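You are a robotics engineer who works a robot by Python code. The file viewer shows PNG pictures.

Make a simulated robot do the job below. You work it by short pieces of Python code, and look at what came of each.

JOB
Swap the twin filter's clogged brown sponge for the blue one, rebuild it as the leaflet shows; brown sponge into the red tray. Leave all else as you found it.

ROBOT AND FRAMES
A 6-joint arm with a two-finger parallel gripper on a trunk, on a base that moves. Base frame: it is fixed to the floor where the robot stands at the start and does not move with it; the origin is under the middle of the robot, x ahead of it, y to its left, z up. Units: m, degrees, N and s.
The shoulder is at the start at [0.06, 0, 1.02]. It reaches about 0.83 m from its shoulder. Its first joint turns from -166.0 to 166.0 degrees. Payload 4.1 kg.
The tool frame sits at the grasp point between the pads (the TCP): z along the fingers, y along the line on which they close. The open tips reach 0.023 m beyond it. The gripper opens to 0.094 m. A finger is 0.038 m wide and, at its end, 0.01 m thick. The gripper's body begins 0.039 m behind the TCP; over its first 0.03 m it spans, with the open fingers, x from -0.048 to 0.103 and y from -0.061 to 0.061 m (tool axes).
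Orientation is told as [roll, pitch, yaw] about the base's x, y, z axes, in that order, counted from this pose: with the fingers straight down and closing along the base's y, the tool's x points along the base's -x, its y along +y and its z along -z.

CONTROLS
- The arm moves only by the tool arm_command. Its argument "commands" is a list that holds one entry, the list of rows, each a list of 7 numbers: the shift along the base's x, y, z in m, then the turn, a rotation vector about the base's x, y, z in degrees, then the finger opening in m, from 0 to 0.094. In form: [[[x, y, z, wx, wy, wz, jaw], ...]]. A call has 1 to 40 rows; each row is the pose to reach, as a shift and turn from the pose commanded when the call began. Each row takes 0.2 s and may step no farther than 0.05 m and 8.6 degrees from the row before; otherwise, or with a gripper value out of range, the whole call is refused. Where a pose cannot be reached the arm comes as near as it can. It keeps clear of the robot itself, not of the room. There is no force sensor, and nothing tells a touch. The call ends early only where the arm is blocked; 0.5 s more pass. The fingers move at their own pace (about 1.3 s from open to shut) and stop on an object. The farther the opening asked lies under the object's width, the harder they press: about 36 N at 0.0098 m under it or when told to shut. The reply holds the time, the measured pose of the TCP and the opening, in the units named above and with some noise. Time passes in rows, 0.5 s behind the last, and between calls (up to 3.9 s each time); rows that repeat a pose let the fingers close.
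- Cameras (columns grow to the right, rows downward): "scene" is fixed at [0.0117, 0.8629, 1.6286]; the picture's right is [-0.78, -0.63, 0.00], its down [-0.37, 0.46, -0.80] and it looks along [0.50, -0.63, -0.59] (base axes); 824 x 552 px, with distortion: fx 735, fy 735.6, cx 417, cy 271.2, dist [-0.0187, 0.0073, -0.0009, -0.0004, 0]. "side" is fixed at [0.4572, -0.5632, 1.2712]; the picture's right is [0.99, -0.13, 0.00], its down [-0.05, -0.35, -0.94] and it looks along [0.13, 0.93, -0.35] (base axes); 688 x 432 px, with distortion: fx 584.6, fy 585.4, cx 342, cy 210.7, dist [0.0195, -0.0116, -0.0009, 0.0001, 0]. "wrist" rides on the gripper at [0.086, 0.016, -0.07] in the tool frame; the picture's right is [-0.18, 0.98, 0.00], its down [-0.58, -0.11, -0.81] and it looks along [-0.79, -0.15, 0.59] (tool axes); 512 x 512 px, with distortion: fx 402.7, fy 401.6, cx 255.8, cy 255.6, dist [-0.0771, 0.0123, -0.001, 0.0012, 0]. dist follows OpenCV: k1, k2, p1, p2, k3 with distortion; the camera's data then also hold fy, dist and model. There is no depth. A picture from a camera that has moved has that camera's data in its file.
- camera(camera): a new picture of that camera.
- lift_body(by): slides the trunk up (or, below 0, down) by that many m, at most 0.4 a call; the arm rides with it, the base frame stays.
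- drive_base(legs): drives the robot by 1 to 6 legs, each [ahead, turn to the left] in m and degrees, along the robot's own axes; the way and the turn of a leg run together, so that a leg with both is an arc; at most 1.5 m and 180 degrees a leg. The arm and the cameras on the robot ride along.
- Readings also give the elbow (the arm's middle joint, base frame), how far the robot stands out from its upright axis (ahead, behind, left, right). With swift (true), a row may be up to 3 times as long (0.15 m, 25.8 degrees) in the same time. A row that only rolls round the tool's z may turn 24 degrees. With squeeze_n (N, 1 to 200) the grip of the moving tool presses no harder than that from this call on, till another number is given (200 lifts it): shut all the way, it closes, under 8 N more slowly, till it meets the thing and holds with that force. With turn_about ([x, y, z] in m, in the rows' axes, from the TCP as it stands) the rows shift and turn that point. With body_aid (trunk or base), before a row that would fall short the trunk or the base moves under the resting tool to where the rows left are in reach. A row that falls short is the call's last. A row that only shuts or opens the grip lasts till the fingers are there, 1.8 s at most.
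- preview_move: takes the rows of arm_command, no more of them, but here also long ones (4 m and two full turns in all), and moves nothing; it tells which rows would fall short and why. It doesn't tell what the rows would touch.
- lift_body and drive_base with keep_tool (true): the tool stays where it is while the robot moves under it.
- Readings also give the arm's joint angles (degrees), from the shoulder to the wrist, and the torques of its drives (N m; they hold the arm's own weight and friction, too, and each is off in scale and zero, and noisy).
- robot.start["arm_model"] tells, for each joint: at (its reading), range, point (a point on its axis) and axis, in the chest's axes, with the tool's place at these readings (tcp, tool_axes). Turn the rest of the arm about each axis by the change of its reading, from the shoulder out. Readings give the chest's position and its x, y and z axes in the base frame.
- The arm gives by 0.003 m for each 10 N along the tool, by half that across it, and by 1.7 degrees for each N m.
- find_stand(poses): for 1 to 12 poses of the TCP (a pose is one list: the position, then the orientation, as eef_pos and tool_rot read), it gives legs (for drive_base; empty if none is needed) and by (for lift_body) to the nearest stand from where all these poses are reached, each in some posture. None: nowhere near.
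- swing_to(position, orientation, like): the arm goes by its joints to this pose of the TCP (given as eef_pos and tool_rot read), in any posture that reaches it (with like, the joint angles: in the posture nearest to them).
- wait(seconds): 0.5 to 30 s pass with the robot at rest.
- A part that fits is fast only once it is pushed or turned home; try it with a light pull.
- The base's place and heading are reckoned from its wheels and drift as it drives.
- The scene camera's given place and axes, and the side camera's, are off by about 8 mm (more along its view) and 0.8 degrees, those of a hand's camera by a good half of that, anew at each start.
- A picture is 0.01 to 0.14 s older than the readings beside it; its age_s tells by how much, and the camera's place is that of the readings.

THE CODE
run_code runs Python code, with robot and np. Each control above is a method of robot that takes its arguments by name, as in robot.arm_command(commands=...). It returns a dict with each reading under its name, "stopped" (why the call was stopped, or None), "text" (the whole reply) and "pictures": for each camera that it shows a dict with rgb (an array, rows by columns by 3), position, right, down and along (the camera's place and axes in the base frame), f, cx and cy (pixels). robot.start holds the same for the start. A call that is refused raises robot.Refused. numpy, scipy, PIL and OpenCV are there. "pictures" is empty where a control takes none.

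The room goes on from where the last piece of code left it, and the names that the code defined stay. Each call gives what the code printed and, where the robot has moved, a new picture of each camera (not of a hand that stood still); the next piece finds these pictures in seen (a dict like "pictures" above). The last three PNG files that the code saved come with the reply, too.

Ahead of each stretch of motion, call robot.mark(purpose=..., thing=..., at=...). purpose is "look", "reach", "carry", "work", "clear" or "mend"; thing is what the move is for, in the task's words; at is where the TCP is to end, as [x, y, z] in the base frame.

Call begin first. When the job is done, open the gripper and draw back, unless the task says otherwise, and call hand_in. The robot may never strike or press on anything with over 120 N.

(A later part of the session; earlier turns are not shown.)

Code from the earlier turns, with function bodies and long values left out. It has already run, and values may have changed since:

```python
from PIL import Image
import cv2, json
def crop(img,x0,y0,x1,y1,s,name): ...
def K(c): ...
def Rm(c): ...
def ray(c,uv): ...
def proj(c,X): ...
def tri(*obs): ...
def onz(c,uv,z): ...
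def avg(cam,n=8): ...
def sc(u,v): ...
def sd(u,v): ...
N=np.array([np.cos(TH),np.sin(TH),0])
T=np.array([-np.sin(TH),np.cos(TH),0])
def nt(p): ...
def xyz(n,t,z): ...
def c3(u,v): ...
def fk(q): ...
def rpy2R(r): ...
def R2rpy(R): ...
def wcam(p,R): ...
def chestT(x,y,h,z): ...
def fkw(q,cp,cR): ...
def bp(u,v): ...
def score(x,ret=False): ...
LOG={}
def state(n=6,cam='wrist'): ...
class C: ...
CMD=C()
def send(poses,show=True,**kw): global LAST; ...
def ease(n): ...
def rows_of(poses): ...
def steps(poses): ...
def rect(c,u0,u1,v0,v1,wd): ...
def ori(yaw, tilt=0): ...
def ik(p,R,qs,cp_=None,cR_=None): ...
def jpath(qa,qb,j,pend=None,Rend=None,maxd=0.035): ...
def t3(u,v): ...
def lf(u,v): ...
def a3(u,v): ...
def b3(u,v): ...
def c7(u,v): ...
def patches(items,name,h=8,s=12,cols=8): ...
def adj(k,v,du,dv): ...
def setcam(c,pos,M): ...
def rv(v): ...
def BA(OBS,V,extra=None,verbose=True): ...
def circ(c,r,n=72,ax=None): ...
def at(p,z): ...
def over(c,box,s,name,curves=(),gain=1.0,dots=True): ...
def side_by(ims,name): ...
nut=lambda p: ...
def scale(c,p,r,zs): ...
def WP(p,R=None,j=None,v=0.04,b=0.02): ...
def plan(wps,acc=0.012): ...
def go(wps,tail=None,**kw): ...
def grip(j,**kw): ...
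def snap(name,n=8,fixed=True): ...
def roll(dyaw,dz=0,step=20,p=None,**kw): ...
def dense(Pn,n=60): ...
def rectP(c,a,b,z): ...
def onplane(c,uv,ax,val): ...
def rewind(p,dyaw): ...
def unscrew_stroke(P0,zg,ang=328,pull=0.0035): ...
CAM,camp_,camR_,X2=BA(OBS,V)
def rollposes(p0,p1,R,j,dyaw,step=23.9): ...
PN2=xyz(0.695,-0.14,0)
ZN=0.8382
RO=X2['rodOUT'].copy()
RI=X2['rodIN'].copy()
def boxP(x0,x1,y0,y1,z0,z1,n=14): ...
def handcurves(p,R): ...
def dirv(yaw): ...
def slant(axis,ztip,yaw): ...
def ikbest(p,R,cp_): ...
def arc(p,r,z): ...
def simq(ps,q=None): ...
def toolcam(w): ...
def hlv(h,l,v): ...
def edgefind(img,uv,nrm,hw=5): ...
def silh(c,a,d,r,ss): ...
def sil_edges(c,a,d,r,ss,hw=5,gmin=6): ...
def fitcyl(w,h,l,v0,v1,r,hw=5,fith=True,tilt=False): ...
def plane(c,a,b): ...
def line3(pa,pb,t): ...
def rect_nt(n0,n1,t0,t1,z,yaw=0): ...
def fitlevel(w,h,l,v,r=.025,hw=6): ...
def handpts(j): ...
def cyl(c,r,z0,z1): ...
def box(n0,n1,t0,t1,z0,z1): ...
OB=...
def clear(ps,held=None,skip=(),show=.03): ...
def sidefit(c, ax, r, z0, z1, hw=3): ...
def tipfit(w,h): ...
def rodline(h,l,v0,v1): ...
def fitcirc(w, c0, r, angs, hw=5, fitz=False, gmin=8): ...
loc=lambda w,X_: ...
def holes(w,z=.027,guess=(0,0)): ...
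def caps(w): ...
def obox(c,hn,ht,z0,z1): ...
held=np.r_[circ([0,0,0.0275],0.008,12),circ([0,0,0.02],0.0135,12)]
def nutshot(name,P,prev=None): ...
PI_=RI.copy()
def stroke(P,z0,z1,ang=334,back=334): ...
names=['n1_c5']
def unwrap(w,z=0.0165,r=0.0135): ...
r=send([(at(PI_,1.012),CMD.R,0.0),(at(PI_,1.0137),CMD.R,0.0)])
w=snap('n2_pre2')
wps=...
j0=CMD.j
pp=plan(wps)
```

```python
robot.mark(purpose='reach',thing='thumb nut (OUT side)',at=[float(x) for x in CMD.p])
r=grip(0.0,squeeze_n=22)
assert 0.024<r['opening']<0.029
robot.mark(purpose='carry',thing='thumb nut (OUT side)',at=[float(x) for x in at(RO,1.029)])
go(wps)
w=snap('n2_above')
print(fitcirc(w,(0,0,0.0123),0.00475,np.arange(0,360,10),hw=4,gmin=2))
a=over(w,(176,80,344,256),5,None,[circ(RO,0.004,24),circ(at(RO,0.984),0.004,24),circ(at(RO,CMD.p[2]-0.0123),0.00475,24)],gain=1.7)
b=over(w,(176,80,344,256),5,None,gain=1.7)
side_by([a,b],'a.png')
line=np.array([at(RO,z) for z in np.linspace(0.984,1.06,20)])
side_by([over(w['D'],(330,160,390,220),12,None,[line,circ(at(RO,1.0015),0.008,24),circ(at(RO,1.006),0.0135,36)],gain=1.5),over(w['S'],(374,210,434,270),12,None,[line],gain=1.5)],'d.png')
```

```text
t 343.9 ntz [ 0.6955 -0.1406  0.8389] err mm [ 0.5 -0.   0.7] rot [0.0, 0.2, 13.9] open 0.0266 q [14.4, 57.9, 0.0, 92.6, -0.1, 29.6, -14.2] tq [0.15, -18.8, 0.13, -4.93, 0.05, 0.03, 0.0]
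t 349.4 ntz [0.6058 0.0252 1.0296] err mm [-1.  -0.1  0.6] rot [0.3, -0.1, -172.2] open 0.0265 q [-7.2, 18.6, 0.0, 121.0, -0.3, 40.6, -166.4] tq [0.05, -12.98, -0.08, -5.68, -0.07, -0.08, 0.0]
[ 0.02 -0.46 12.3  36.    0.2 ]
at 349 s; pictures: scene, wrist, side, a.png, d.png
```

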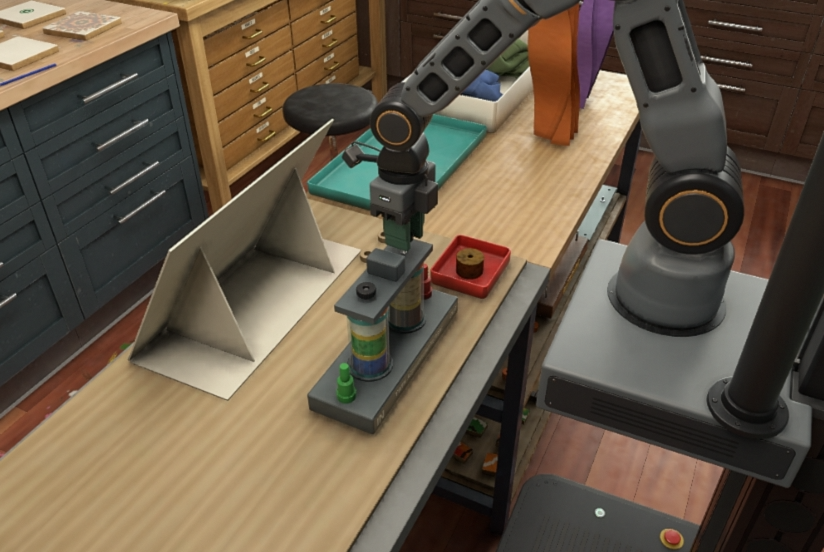

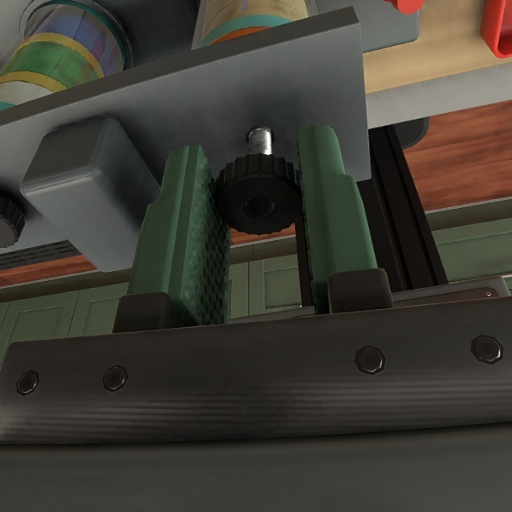

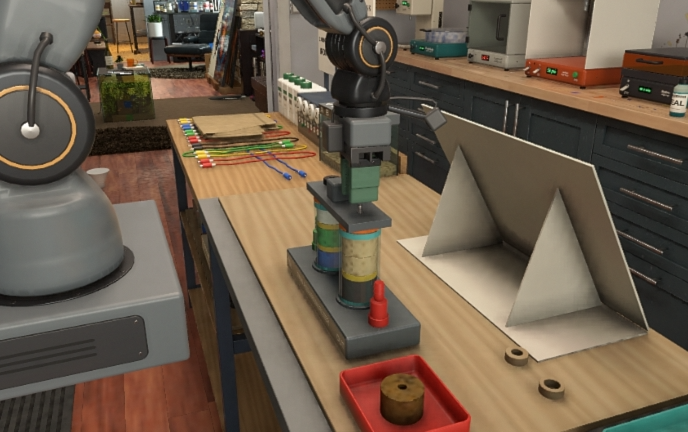

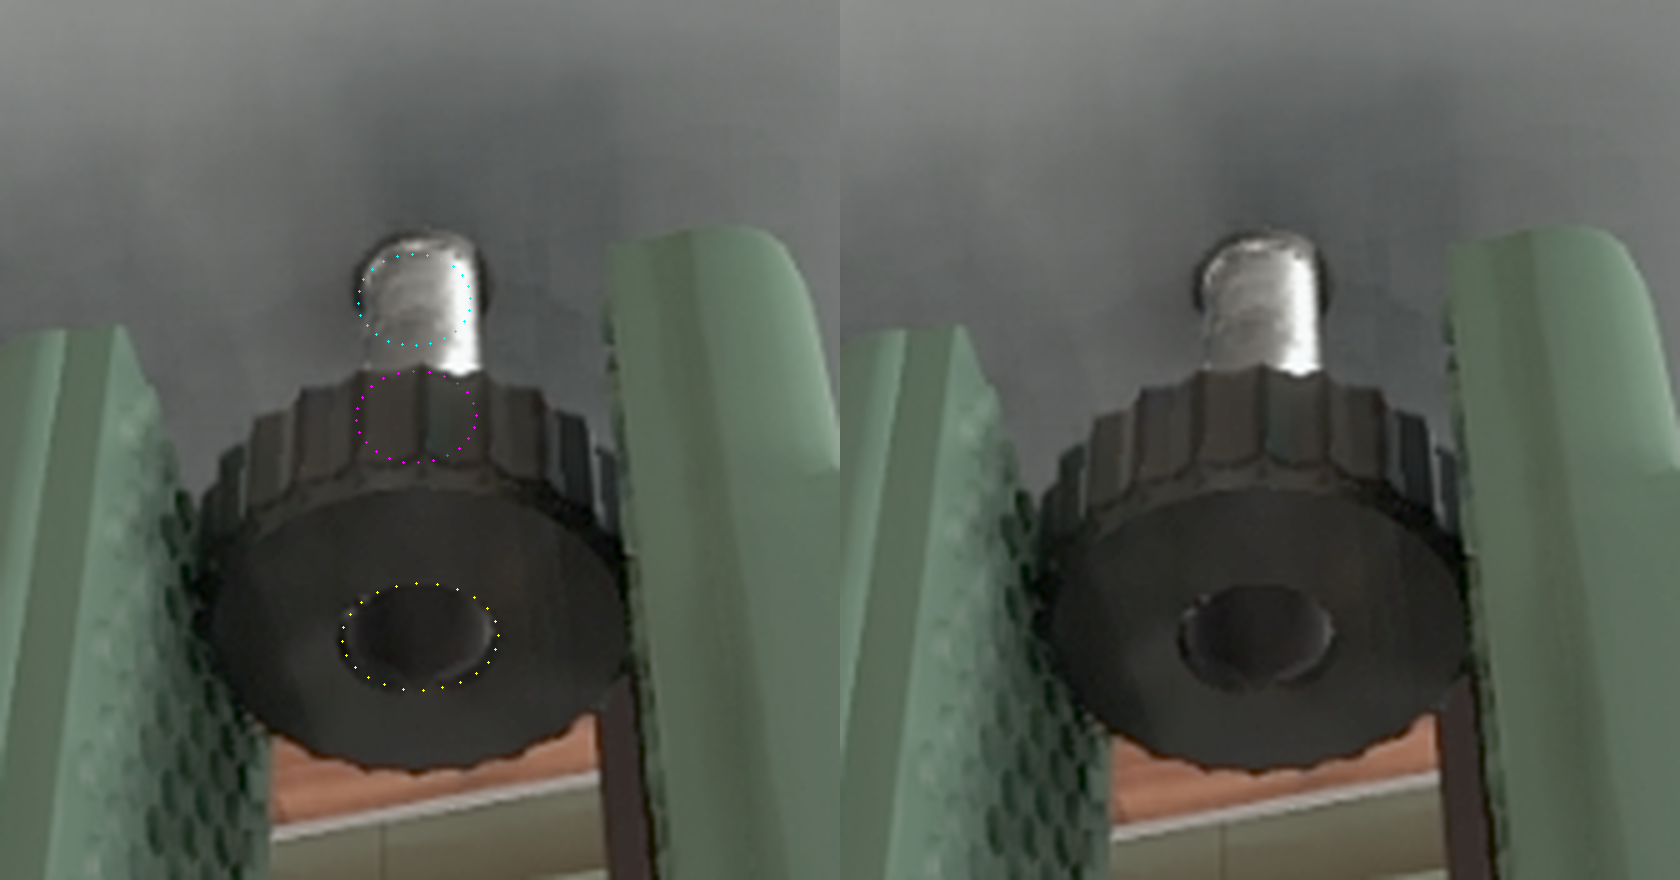

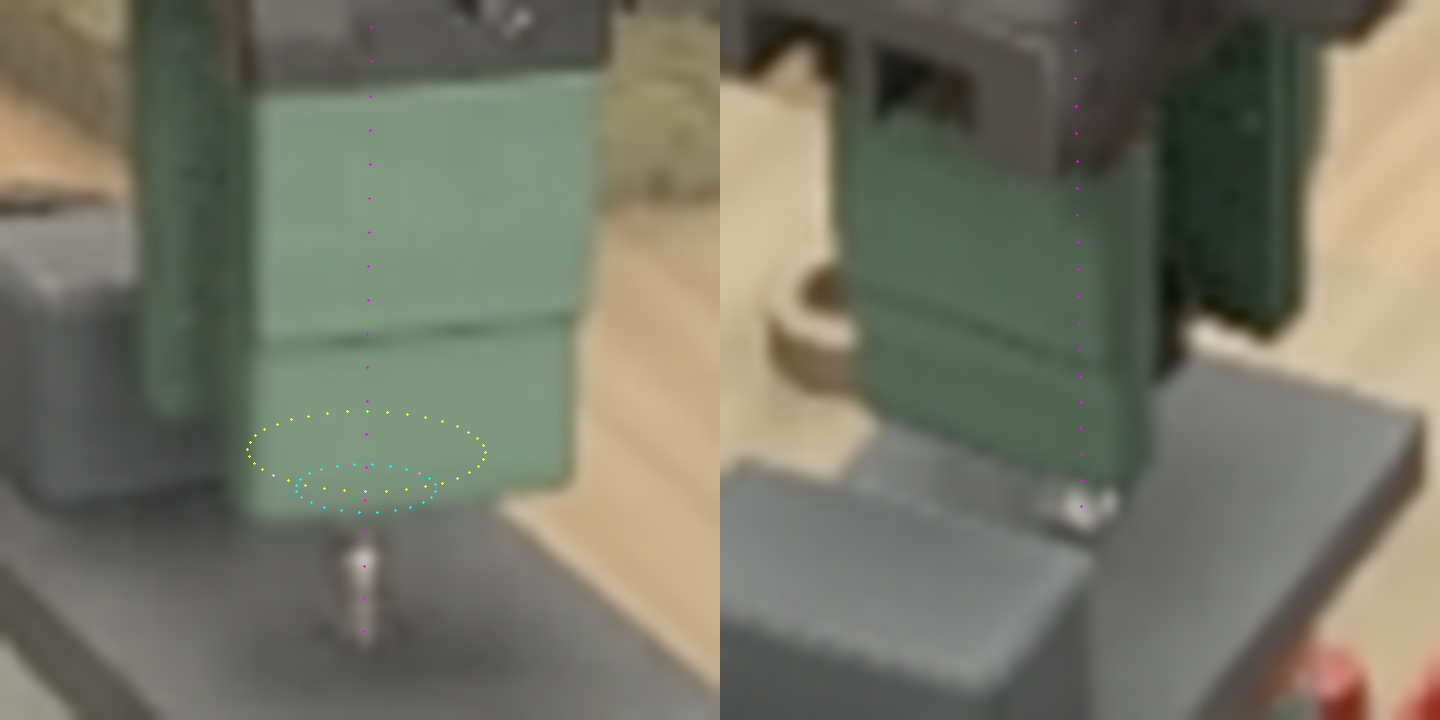

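```python
PO_=RO+0.0008*N-0.0005*T
robot.mark(purpose='carry',thing='thumb nut (OUT side)',at=[float(x) for x in at(PO_,1.0157)])
go([WP(at(PO_,1.026),v=0.003,b=0.001),WP(at(PO_,1.0157),v=0.003)])
w=nutshot('n2_on',RO,'n1_on')
```

```text
t 350.7 ntz [0.6052 0.0238 1.0162] err mm [-2.4 -1.   0.5] rot [0.2, -0.2, -172.3] open 0.0268 q [-7.1, 20.5, 0.0, 121.2, -0.3, 38.6, -166.3] tq [0.55, -12.8, 0.05, -7.38, -0.06, -0.58, -0.03]
hole [-0.16  0.24 12.5  36.    0.24]
at 351 s; pictures: scene, wrist, side, a.png
```

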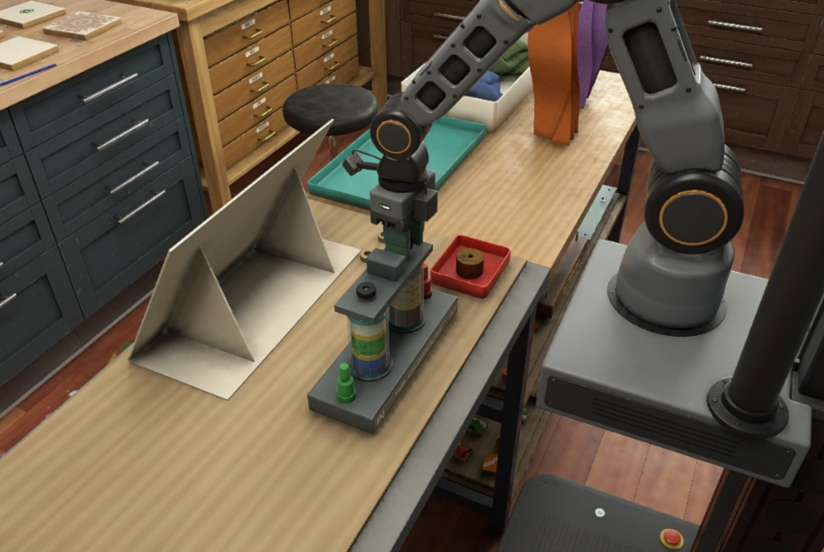

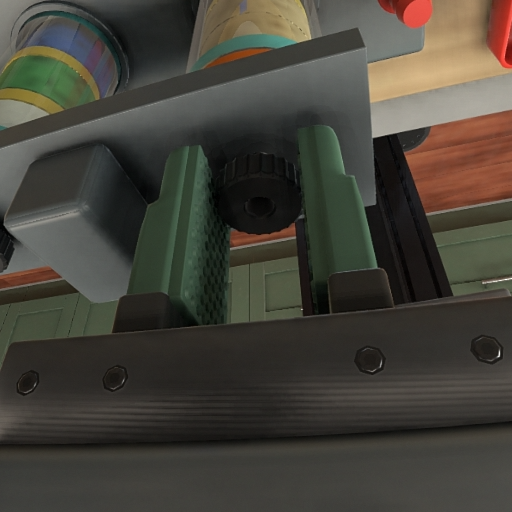

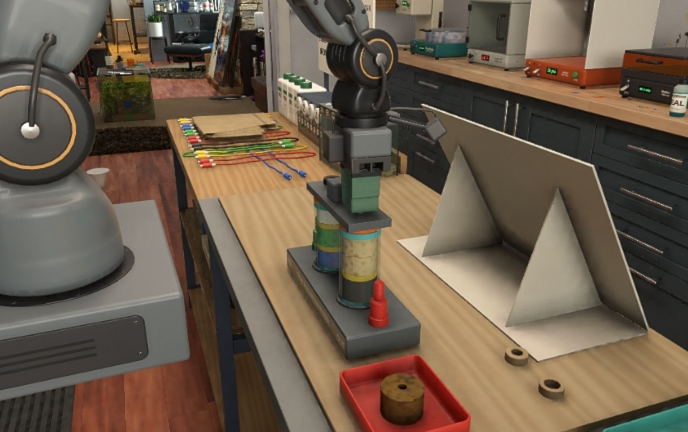

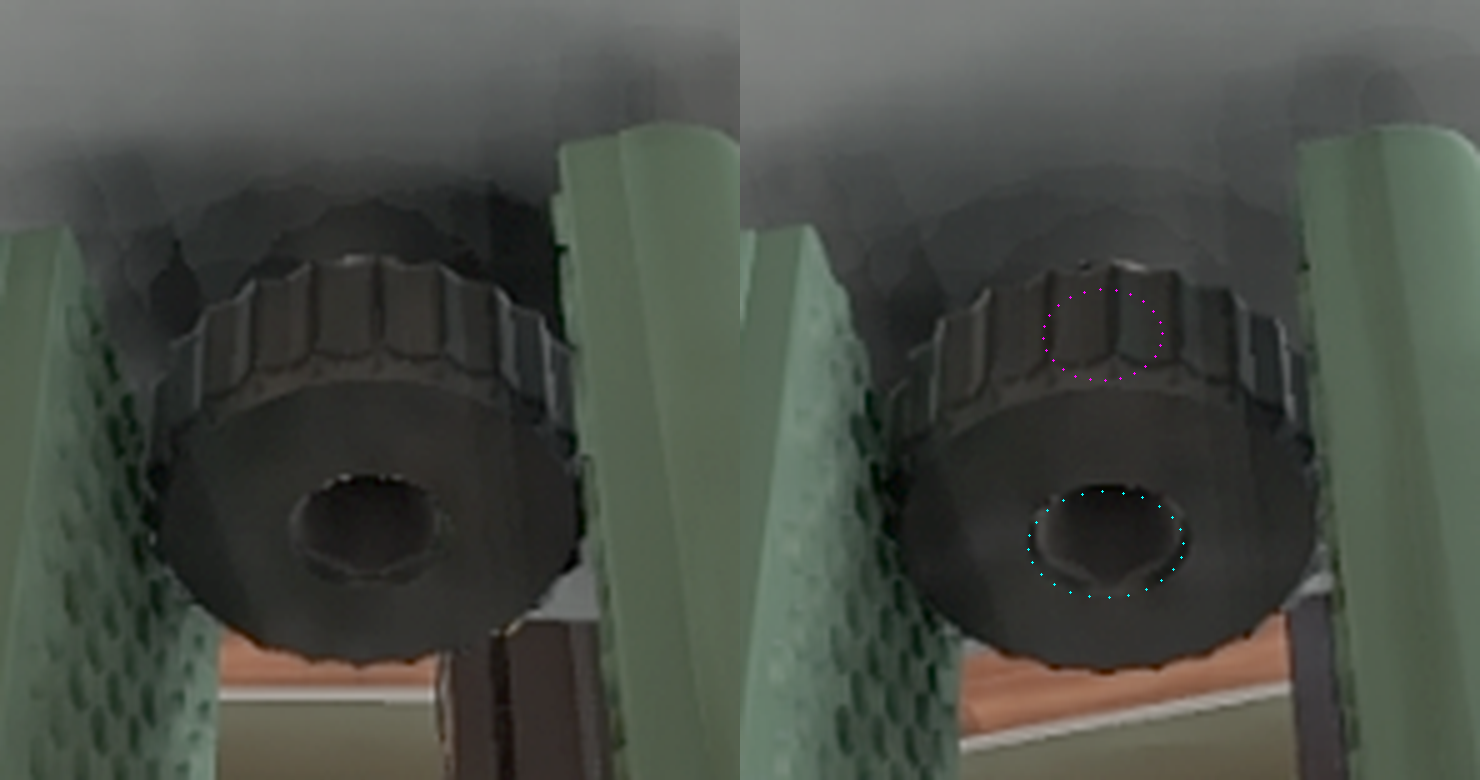

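```python
PO_=RO-0.0002*T
robot.mark(purpose='work',thing='thumb nut (OUT side)',at=[float(x) for x in at(PO_,1.0104)])
r=send(rollposes(CMD.p,at(PO_,1.0138),CMD.R,0.0,-334));snap('n2_c1',fixed=False)
for i,(z0,z1) in enumerate([(1.0143,1.0129),(1.0130,1.0116),(1.0118,1.0104)]):
    assert abs(r['eef_pos'][2]-CMD.p[2]-0.001)<0.0022 and abs(r['joint torques'][6])<0.15 and 0.025<r['opening']<0.029
    r=send(stroke(PO_,z0,z1));w=snap('n2_c%d'%(i+2))
side_by([over(LOG[k],(236,186,286,230),7,None,gain=2.0) for k in ['n2_c3','n2_c4','n1_c4','n2_pre']],'b.png')
```

```text
t 354.0 ntz [0.6052 0.0244 1.0139] err mm [-1.6 -0.6  0.1] rot [0.0, 0.1, -146.1] open 0.0264 q [-7.0, 20.5, 0.0, 121.4, 0.0, 38.0, 167.1] tq [0.06, -11.85, 0.0, -5.1, 0.04, -0.07, -0.02]
t 361.8 ntz [0.6057 0.0237 1.0134] err mm [-1.1 -1.4  0.5] rot [0.0, 0.0, -145.8] open 0.0264 q [-7.0, 20.7, 0.0, 121.4, 0.0, 37.9, 166.9] tq [-0.1, -13.1, 0.03, -5.72, -0.09, -0.17, 0.06]
t 370.0 ntz [0.607  0.0247 1.012 ] err mm [ 0.2 -0.4  0.4] rot [0.3, -0.1, -146.0] open 0.0267 q [-7.2, 21.0, 0.0, 121.3, -0.5, 37.8, 167.6] tq [-1.63, -13.19, -0.08, -5.06, 0.47, 0.02, 0.02]
t 378.1 ntz [0.6053 0.0247 1.0119] err mm [-1.5 -0.3  1.5] rot [0.3, 0.0, -146.1] open 0.0269 q [-7.2, 21.1, 0.0, 121.4, -0.6, 37.5, 167.7] tq [-1.55, -11.76, -0.17, -5.76, 0.61, -0.41, -0.08]
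at 378 s; pictures: scene, wrist, side, b.png
```

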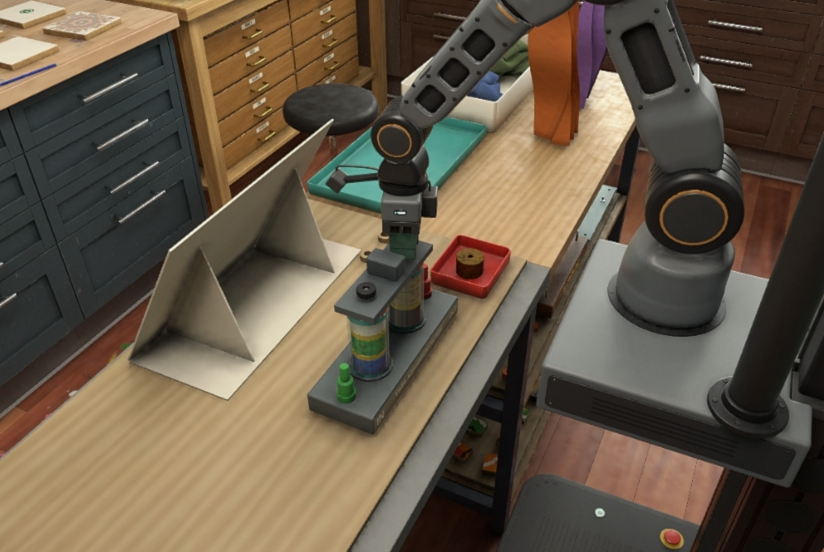

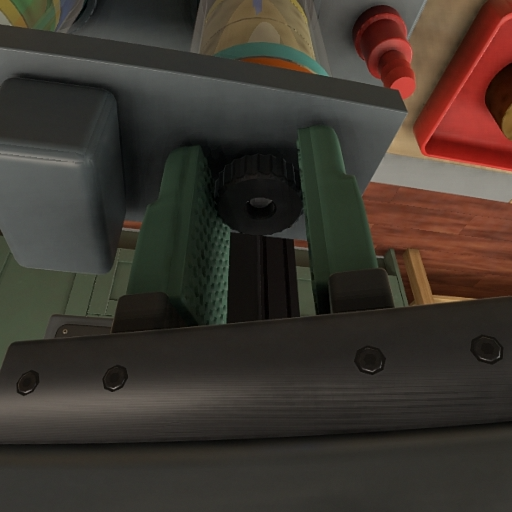

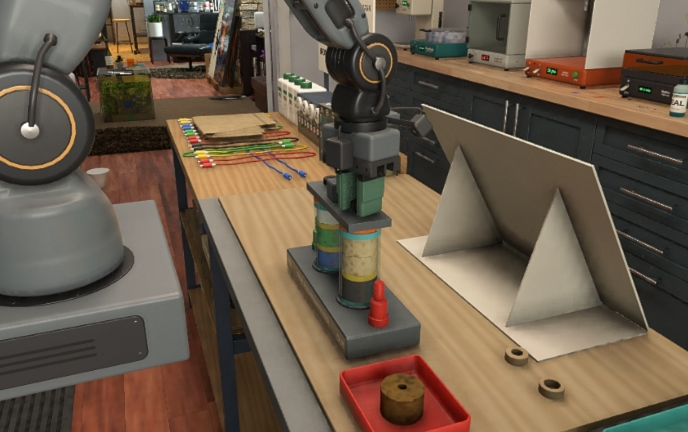

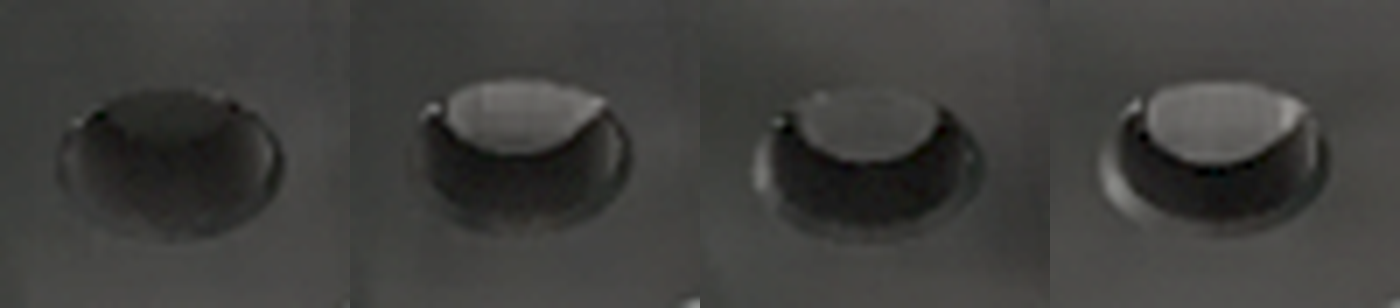

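```python
robot.mark(purpose='work',thing='thumb nut (OUT side)',at=[float(x) for x in at(PO_,1.0102)])
ps=stroke(PO_,1.0106,1.0102,ang=110,back=165)
ps+=rollposes(ps[-1][0],ps[-1][0],ps[-1][1],0.0,-30,step=10)
r=send(ps);w=snap('n2_c5');names2=['n2_c5']
r=roll(-10,step=5);w=snap('n2_c6');names2.append('n2_c6')
Image.fromarray(np.vstack([unwrap(LOG[k]) for k in names2]).astype(np.uint8)).save('a.png')
side_by([over(LOG[k],(236,186,286,230),7,None,gain=2.0) for k in names2+[names[-1],'n2_pre']],'b.png')
```

```text
t 383.4 ntz [0.6071 0.0245 1.0098] err mm [ 0.3 -0.6 -0.4] rot [0.2, 0.1, -120.7] open 0.0264 q [-7.1, 21.2, 0.0, 121.5, -0.2, 37.2, 141.9] tq [0.75, -12.77, 0.05, -4.49, 0.02, 0.29, 0.23]
t 384.2 ntz [0.6057 0.0246 1.01  ] err mm [-1.1 -0.5 -0.2] rot [0.2, 0.3, -130.6] open 0.0269 q [-7.0, 21.1, 0.0, 121.6, -0.2, 37.0, 151.8] tq [-0.63, -12.79, -0.21, -4.74, 0.31, 0.19, 0.2]
at 384 s; pictures: scene, wrist, side, a.png, b.png
```

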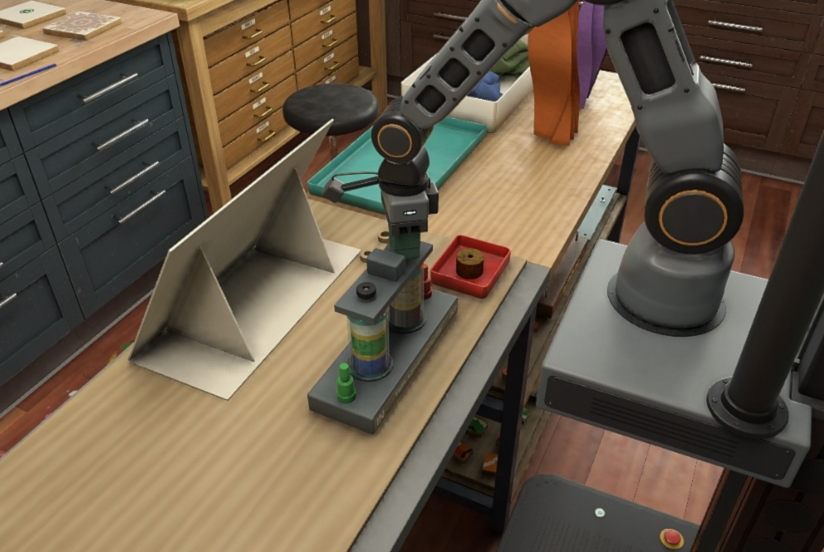

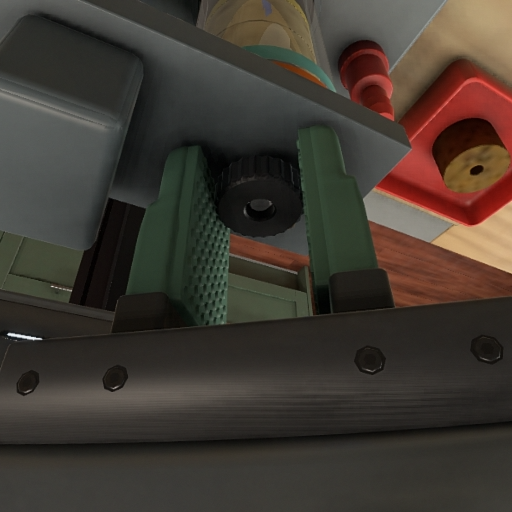

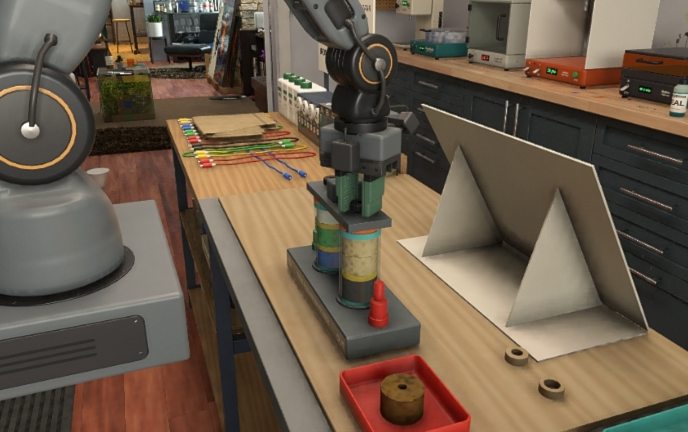

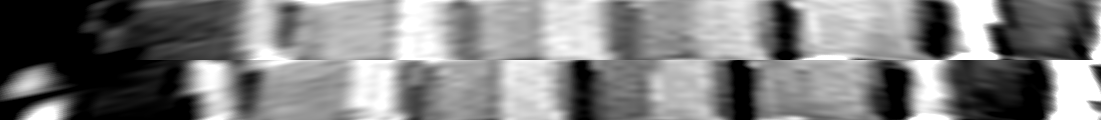

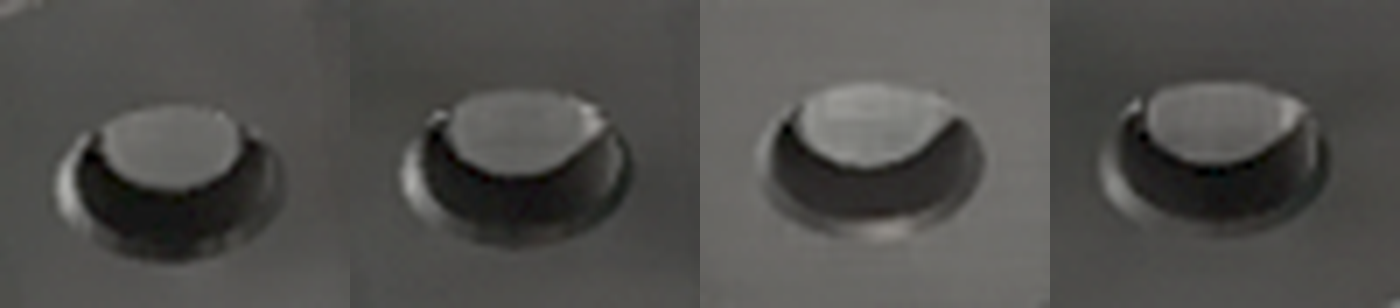

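```python
robot.mark(purpose='work',thing='thumb nut (OUT side)',at=[float(x) for x in at(PO_,1.0137)])
r=roll(-10,step=5);w=snap('n2_c7');names2.append('n2_c7')
r=send([(at(PO_,1.012),CMD.R,0.0),(at(PO_,1.0137),CMD.R,0.0)]);w=snap('n2_pull2');names2.append('n2_pull2')
Image.fromarray(np.vstack([unwrap(LOG[k]) for k in names2]).astype(np.uint8)).save('a.png')
side_by([over(LOG[k],(236,186,286,230),7,None,gain=2.0) for k in names2[-2:]+[names[-1],'n2_pre']],'b.png')
OB.pop('nut2',None);OB['nutO']=cyl(RO,0.0138,0.984,0.999)
wps=[WP(at(RO,1.065),b=0.03),WP(xyz(0.56,-0.01,1.17),None,0.07)]
j0=CMD.j;CMD.j=0.038;pp=plan(wps);clear(pp,show=0.07);CMD.j=j0
print(robot.preview_move(commands=[rows_of(pp)])['text'])
```

```text
t 385.0 ntz [0.6065 0.0249 1.0102] err mm [-0.3 -0.1  0. ] rot [0.3, 0.2, -140.8] open 0.0269 q [-7.2, 21.1, 0.0, 121.5, -0.4, 37.0, 162.3] tq [-0.84, -11.82, 0.0, -4.82, 0.51, 0.4, 0.16]
t 385.7 ntz [0.6065 0.0248 1.0102] err mm [-0.3 -0.2 -3.5] rot [0.3, 0.3, -141.1] open 0.0267 q [-7.1, 21.0, 0.0, 121.7, -0.3, 37.1, 162.4] tq [0.72, -15.82, -0.17, -6.74, 0.12, 0.88, -0.03]
rows 7 min [ -7.  -4.   0. 120.  -0.  37. 157.] max [ -2.  21.   0. 122.   0.  63. 162.] step [1.6 6.2 0.  1.  0.3 5.2 1.6]
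{'OUT': (0.029, 0), 'rodO': (0.016, 0), 'bridge': (0.018, 0), 'handle': (0.004, 0), 'nutI': (0.064, 0), 'nutO': (0.006, 0)}
every row is in reach
at 386 s; pictures: scene, wrist, side, a.png, b.png
```

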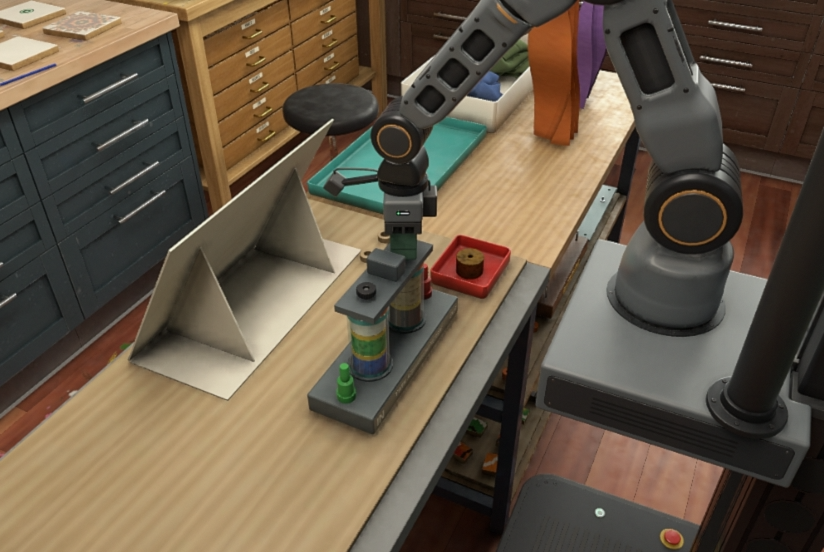

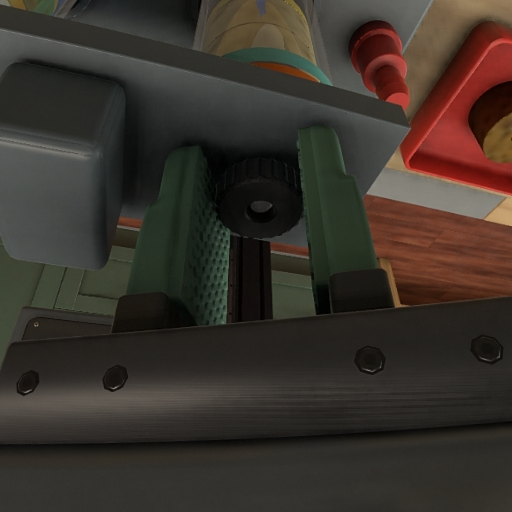

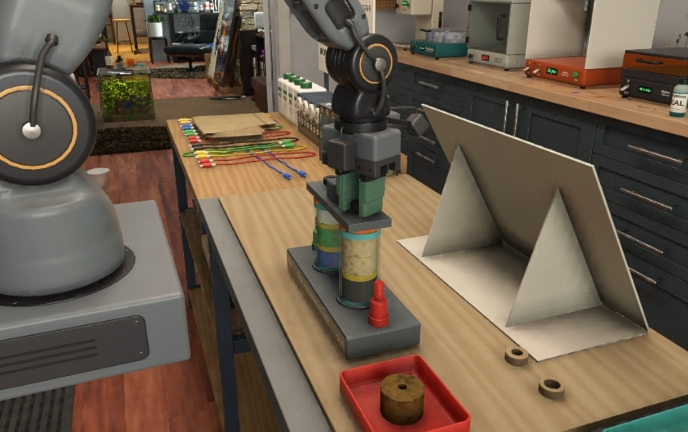

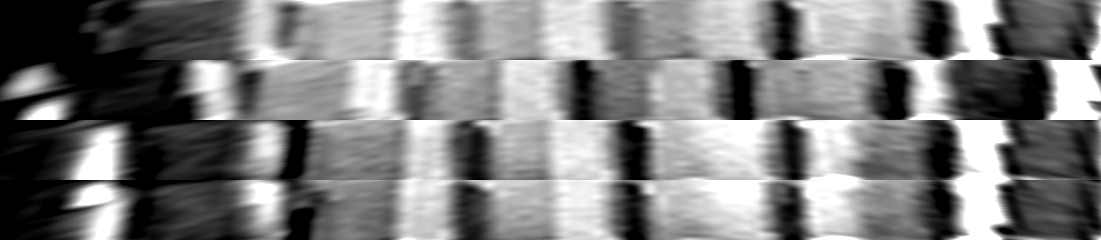

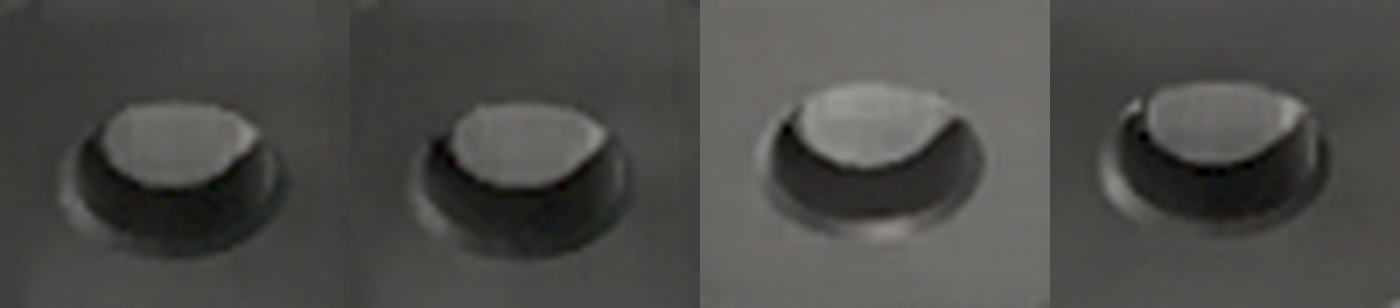

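```python
robot.mark(purpose='clear',thing='thumb nut (OUT side)',at=[float(x) for x in wps[-1]['p']])
grip(0.035)
go([WP(at(RO,1.068),b=0.025),WP(xyz(0.56,-0.01,1.17),None,0.07)])
w=snap('final')
st={k:dict(CAM[k],rgb=robot.start['pictures'][cn]['rgb']) for k,cn in (('S','scene'),('D','side'))} if 'scene' in robot.start.get('pictures',{}) else None
if st is None:
    st={'S':LOG['A_s'],'D':LOG['A_d']}
side_by([over(st['S'],(290,215,520,440),4,None),over(w['S'],(290,215,520,440),4,None)],'s.png')
side_by([over(st['D'],(270,160,590,432),3,None),over(w['D'],(270,160,590,432),3,None)],'d.png')
ims=[]
for k in 'SD':
    a=cv2.GaussianBlur(st[k]['rgb'].astype(np.float32),(0,0),1);b=cv2.GaussianBlur(w[k]['rgb'].astype(np.float32),(0,0),1)
    ims.append(Image.fromarray(np.clip(np.abs(a-b*np.median(a/(b+1))).mean(2)*5,0,255).astype(np.uint8)).convert('RGB'))
side_by(ims,'a.png')
```

```text
t 386.5 ntz [0.6063 0.0253 1.0147] err mm [-0.5  0.2  1. ] rot [0.2, 0.3, -141.2] open 0.035 q [-7.0, 20.5, 0.0, 121.6, -0.3, 37.7, 162.4] tq [0.37, -12.41, 0.01, -6.29, 0.01, 0.09, -0.06]
t 388.3 ntz [ 0.5608 -0.0108  1.1708] err mm [ 0.8 -0.8  0.8] rot [0.3, 0.3, -141.2] open 0.0703 q [-2.0, -4.1, 0.0, 121.2, -0.3, 62.6, 157.2] tq [0.45, -7.53, -0.02, -7.96, -0.05, 0.07, -0.04]
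at 388 s; pictures: scene, wrist, side, s.png, d.png, a.png
```

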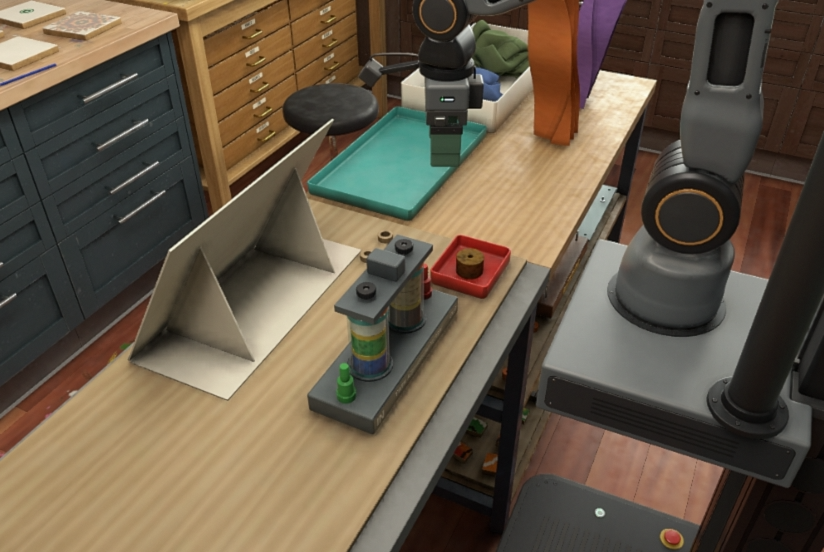

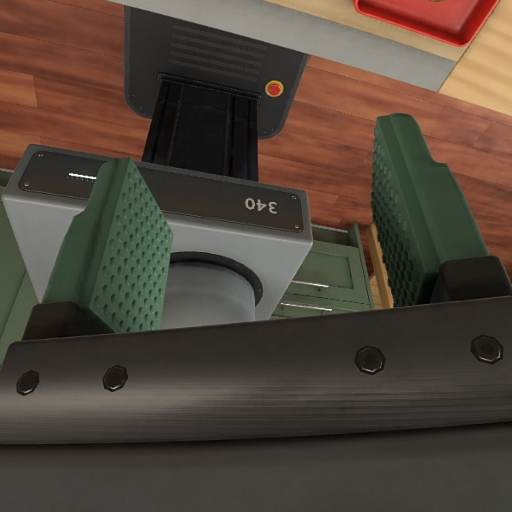

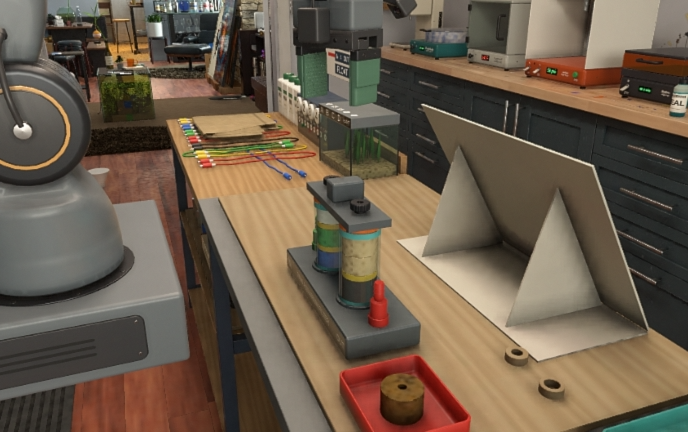

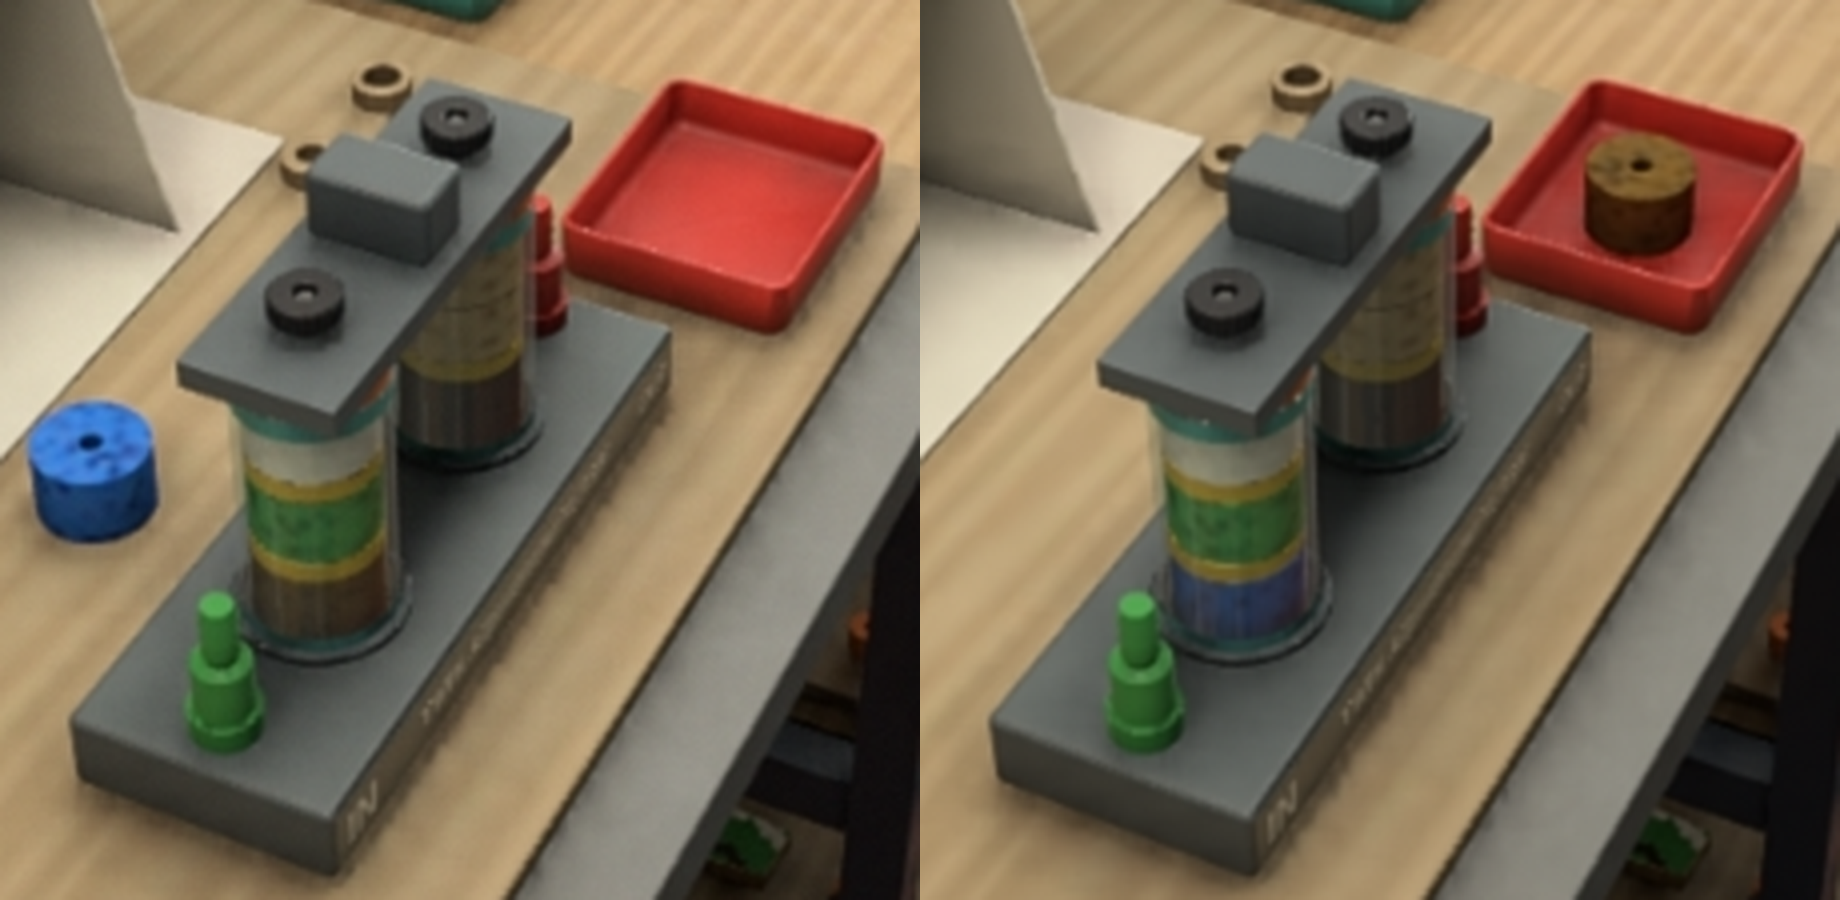

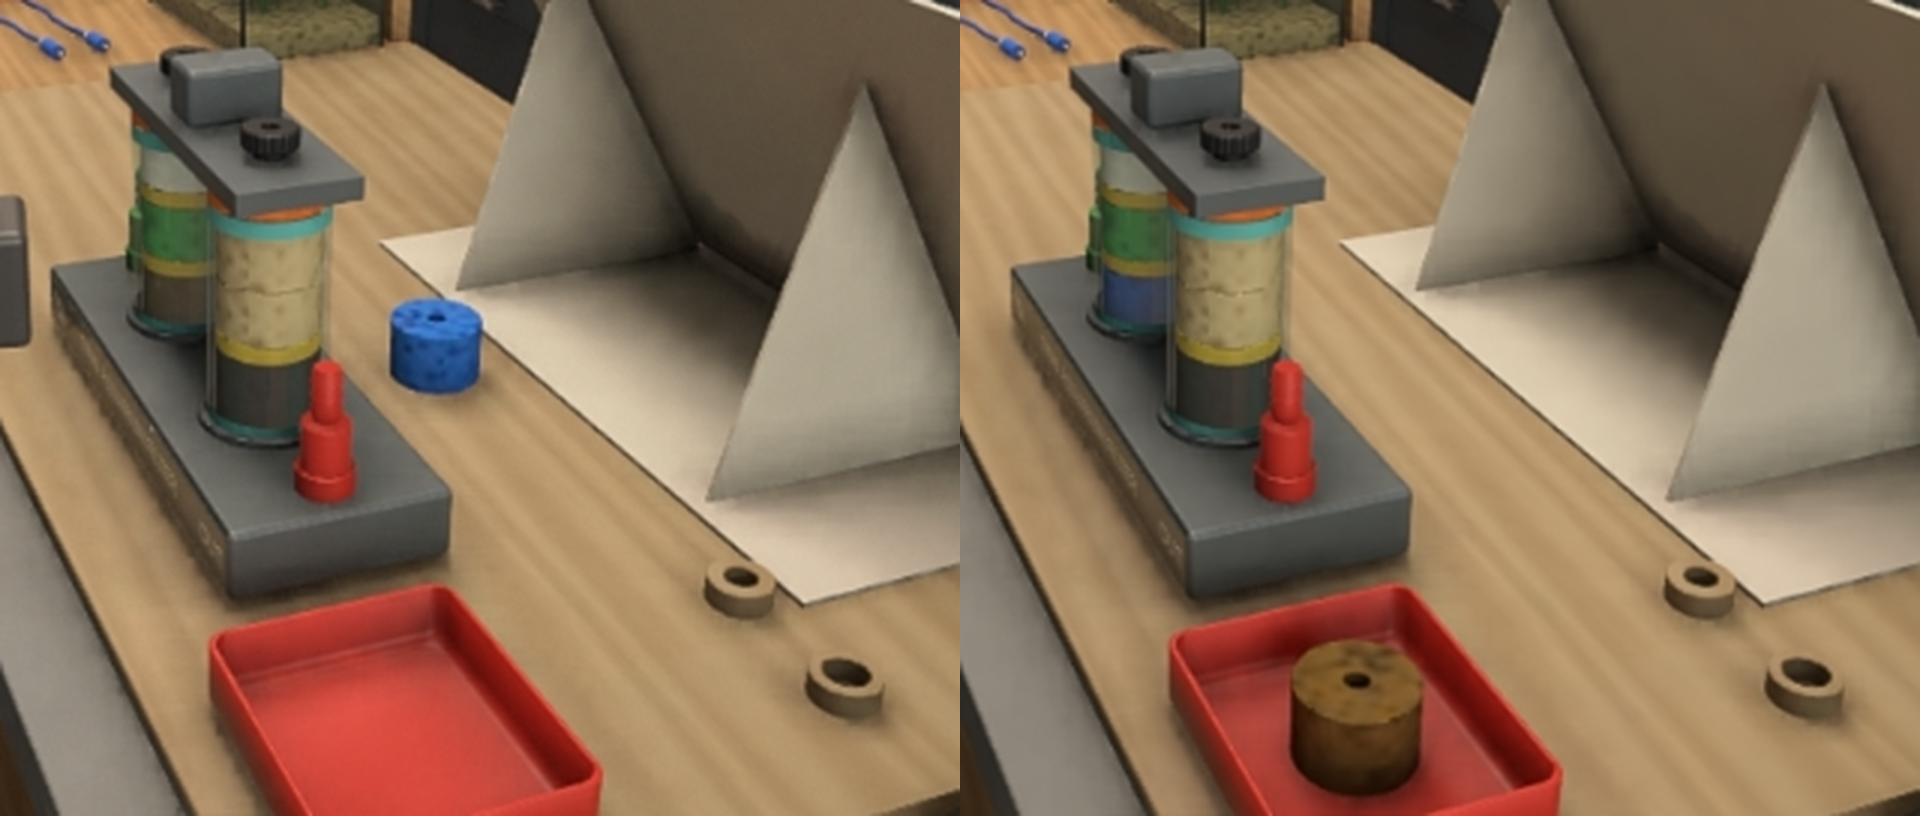

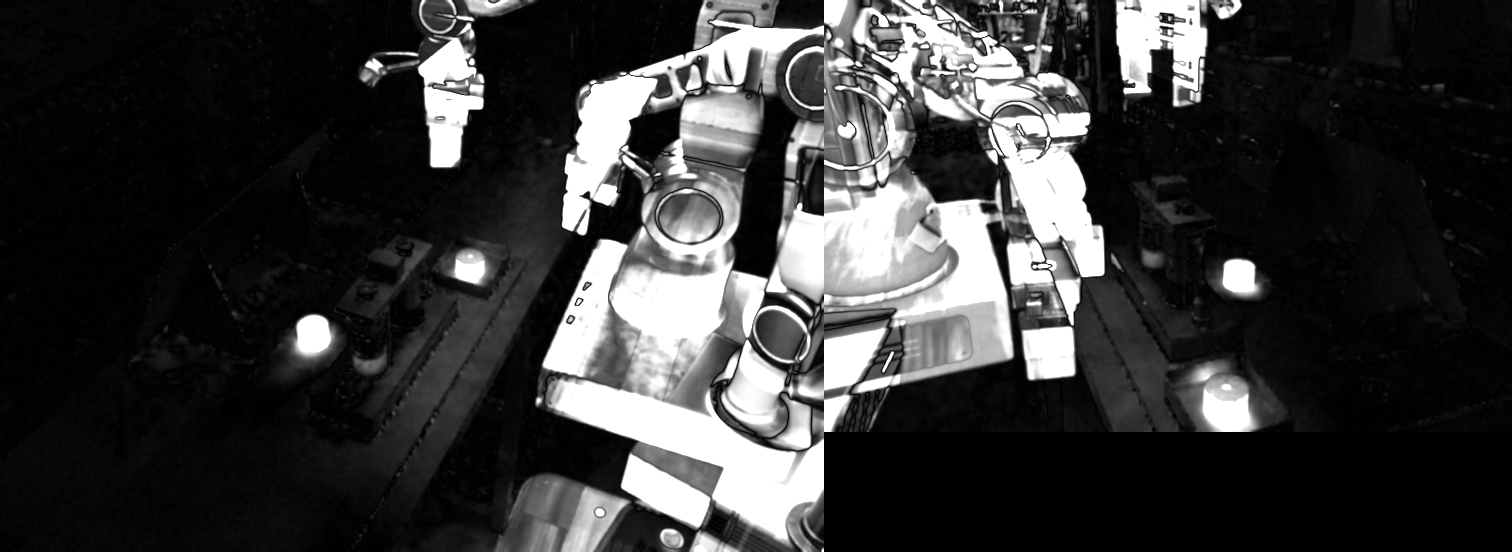

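Request:
hand_in()

```text
Handed in.
```

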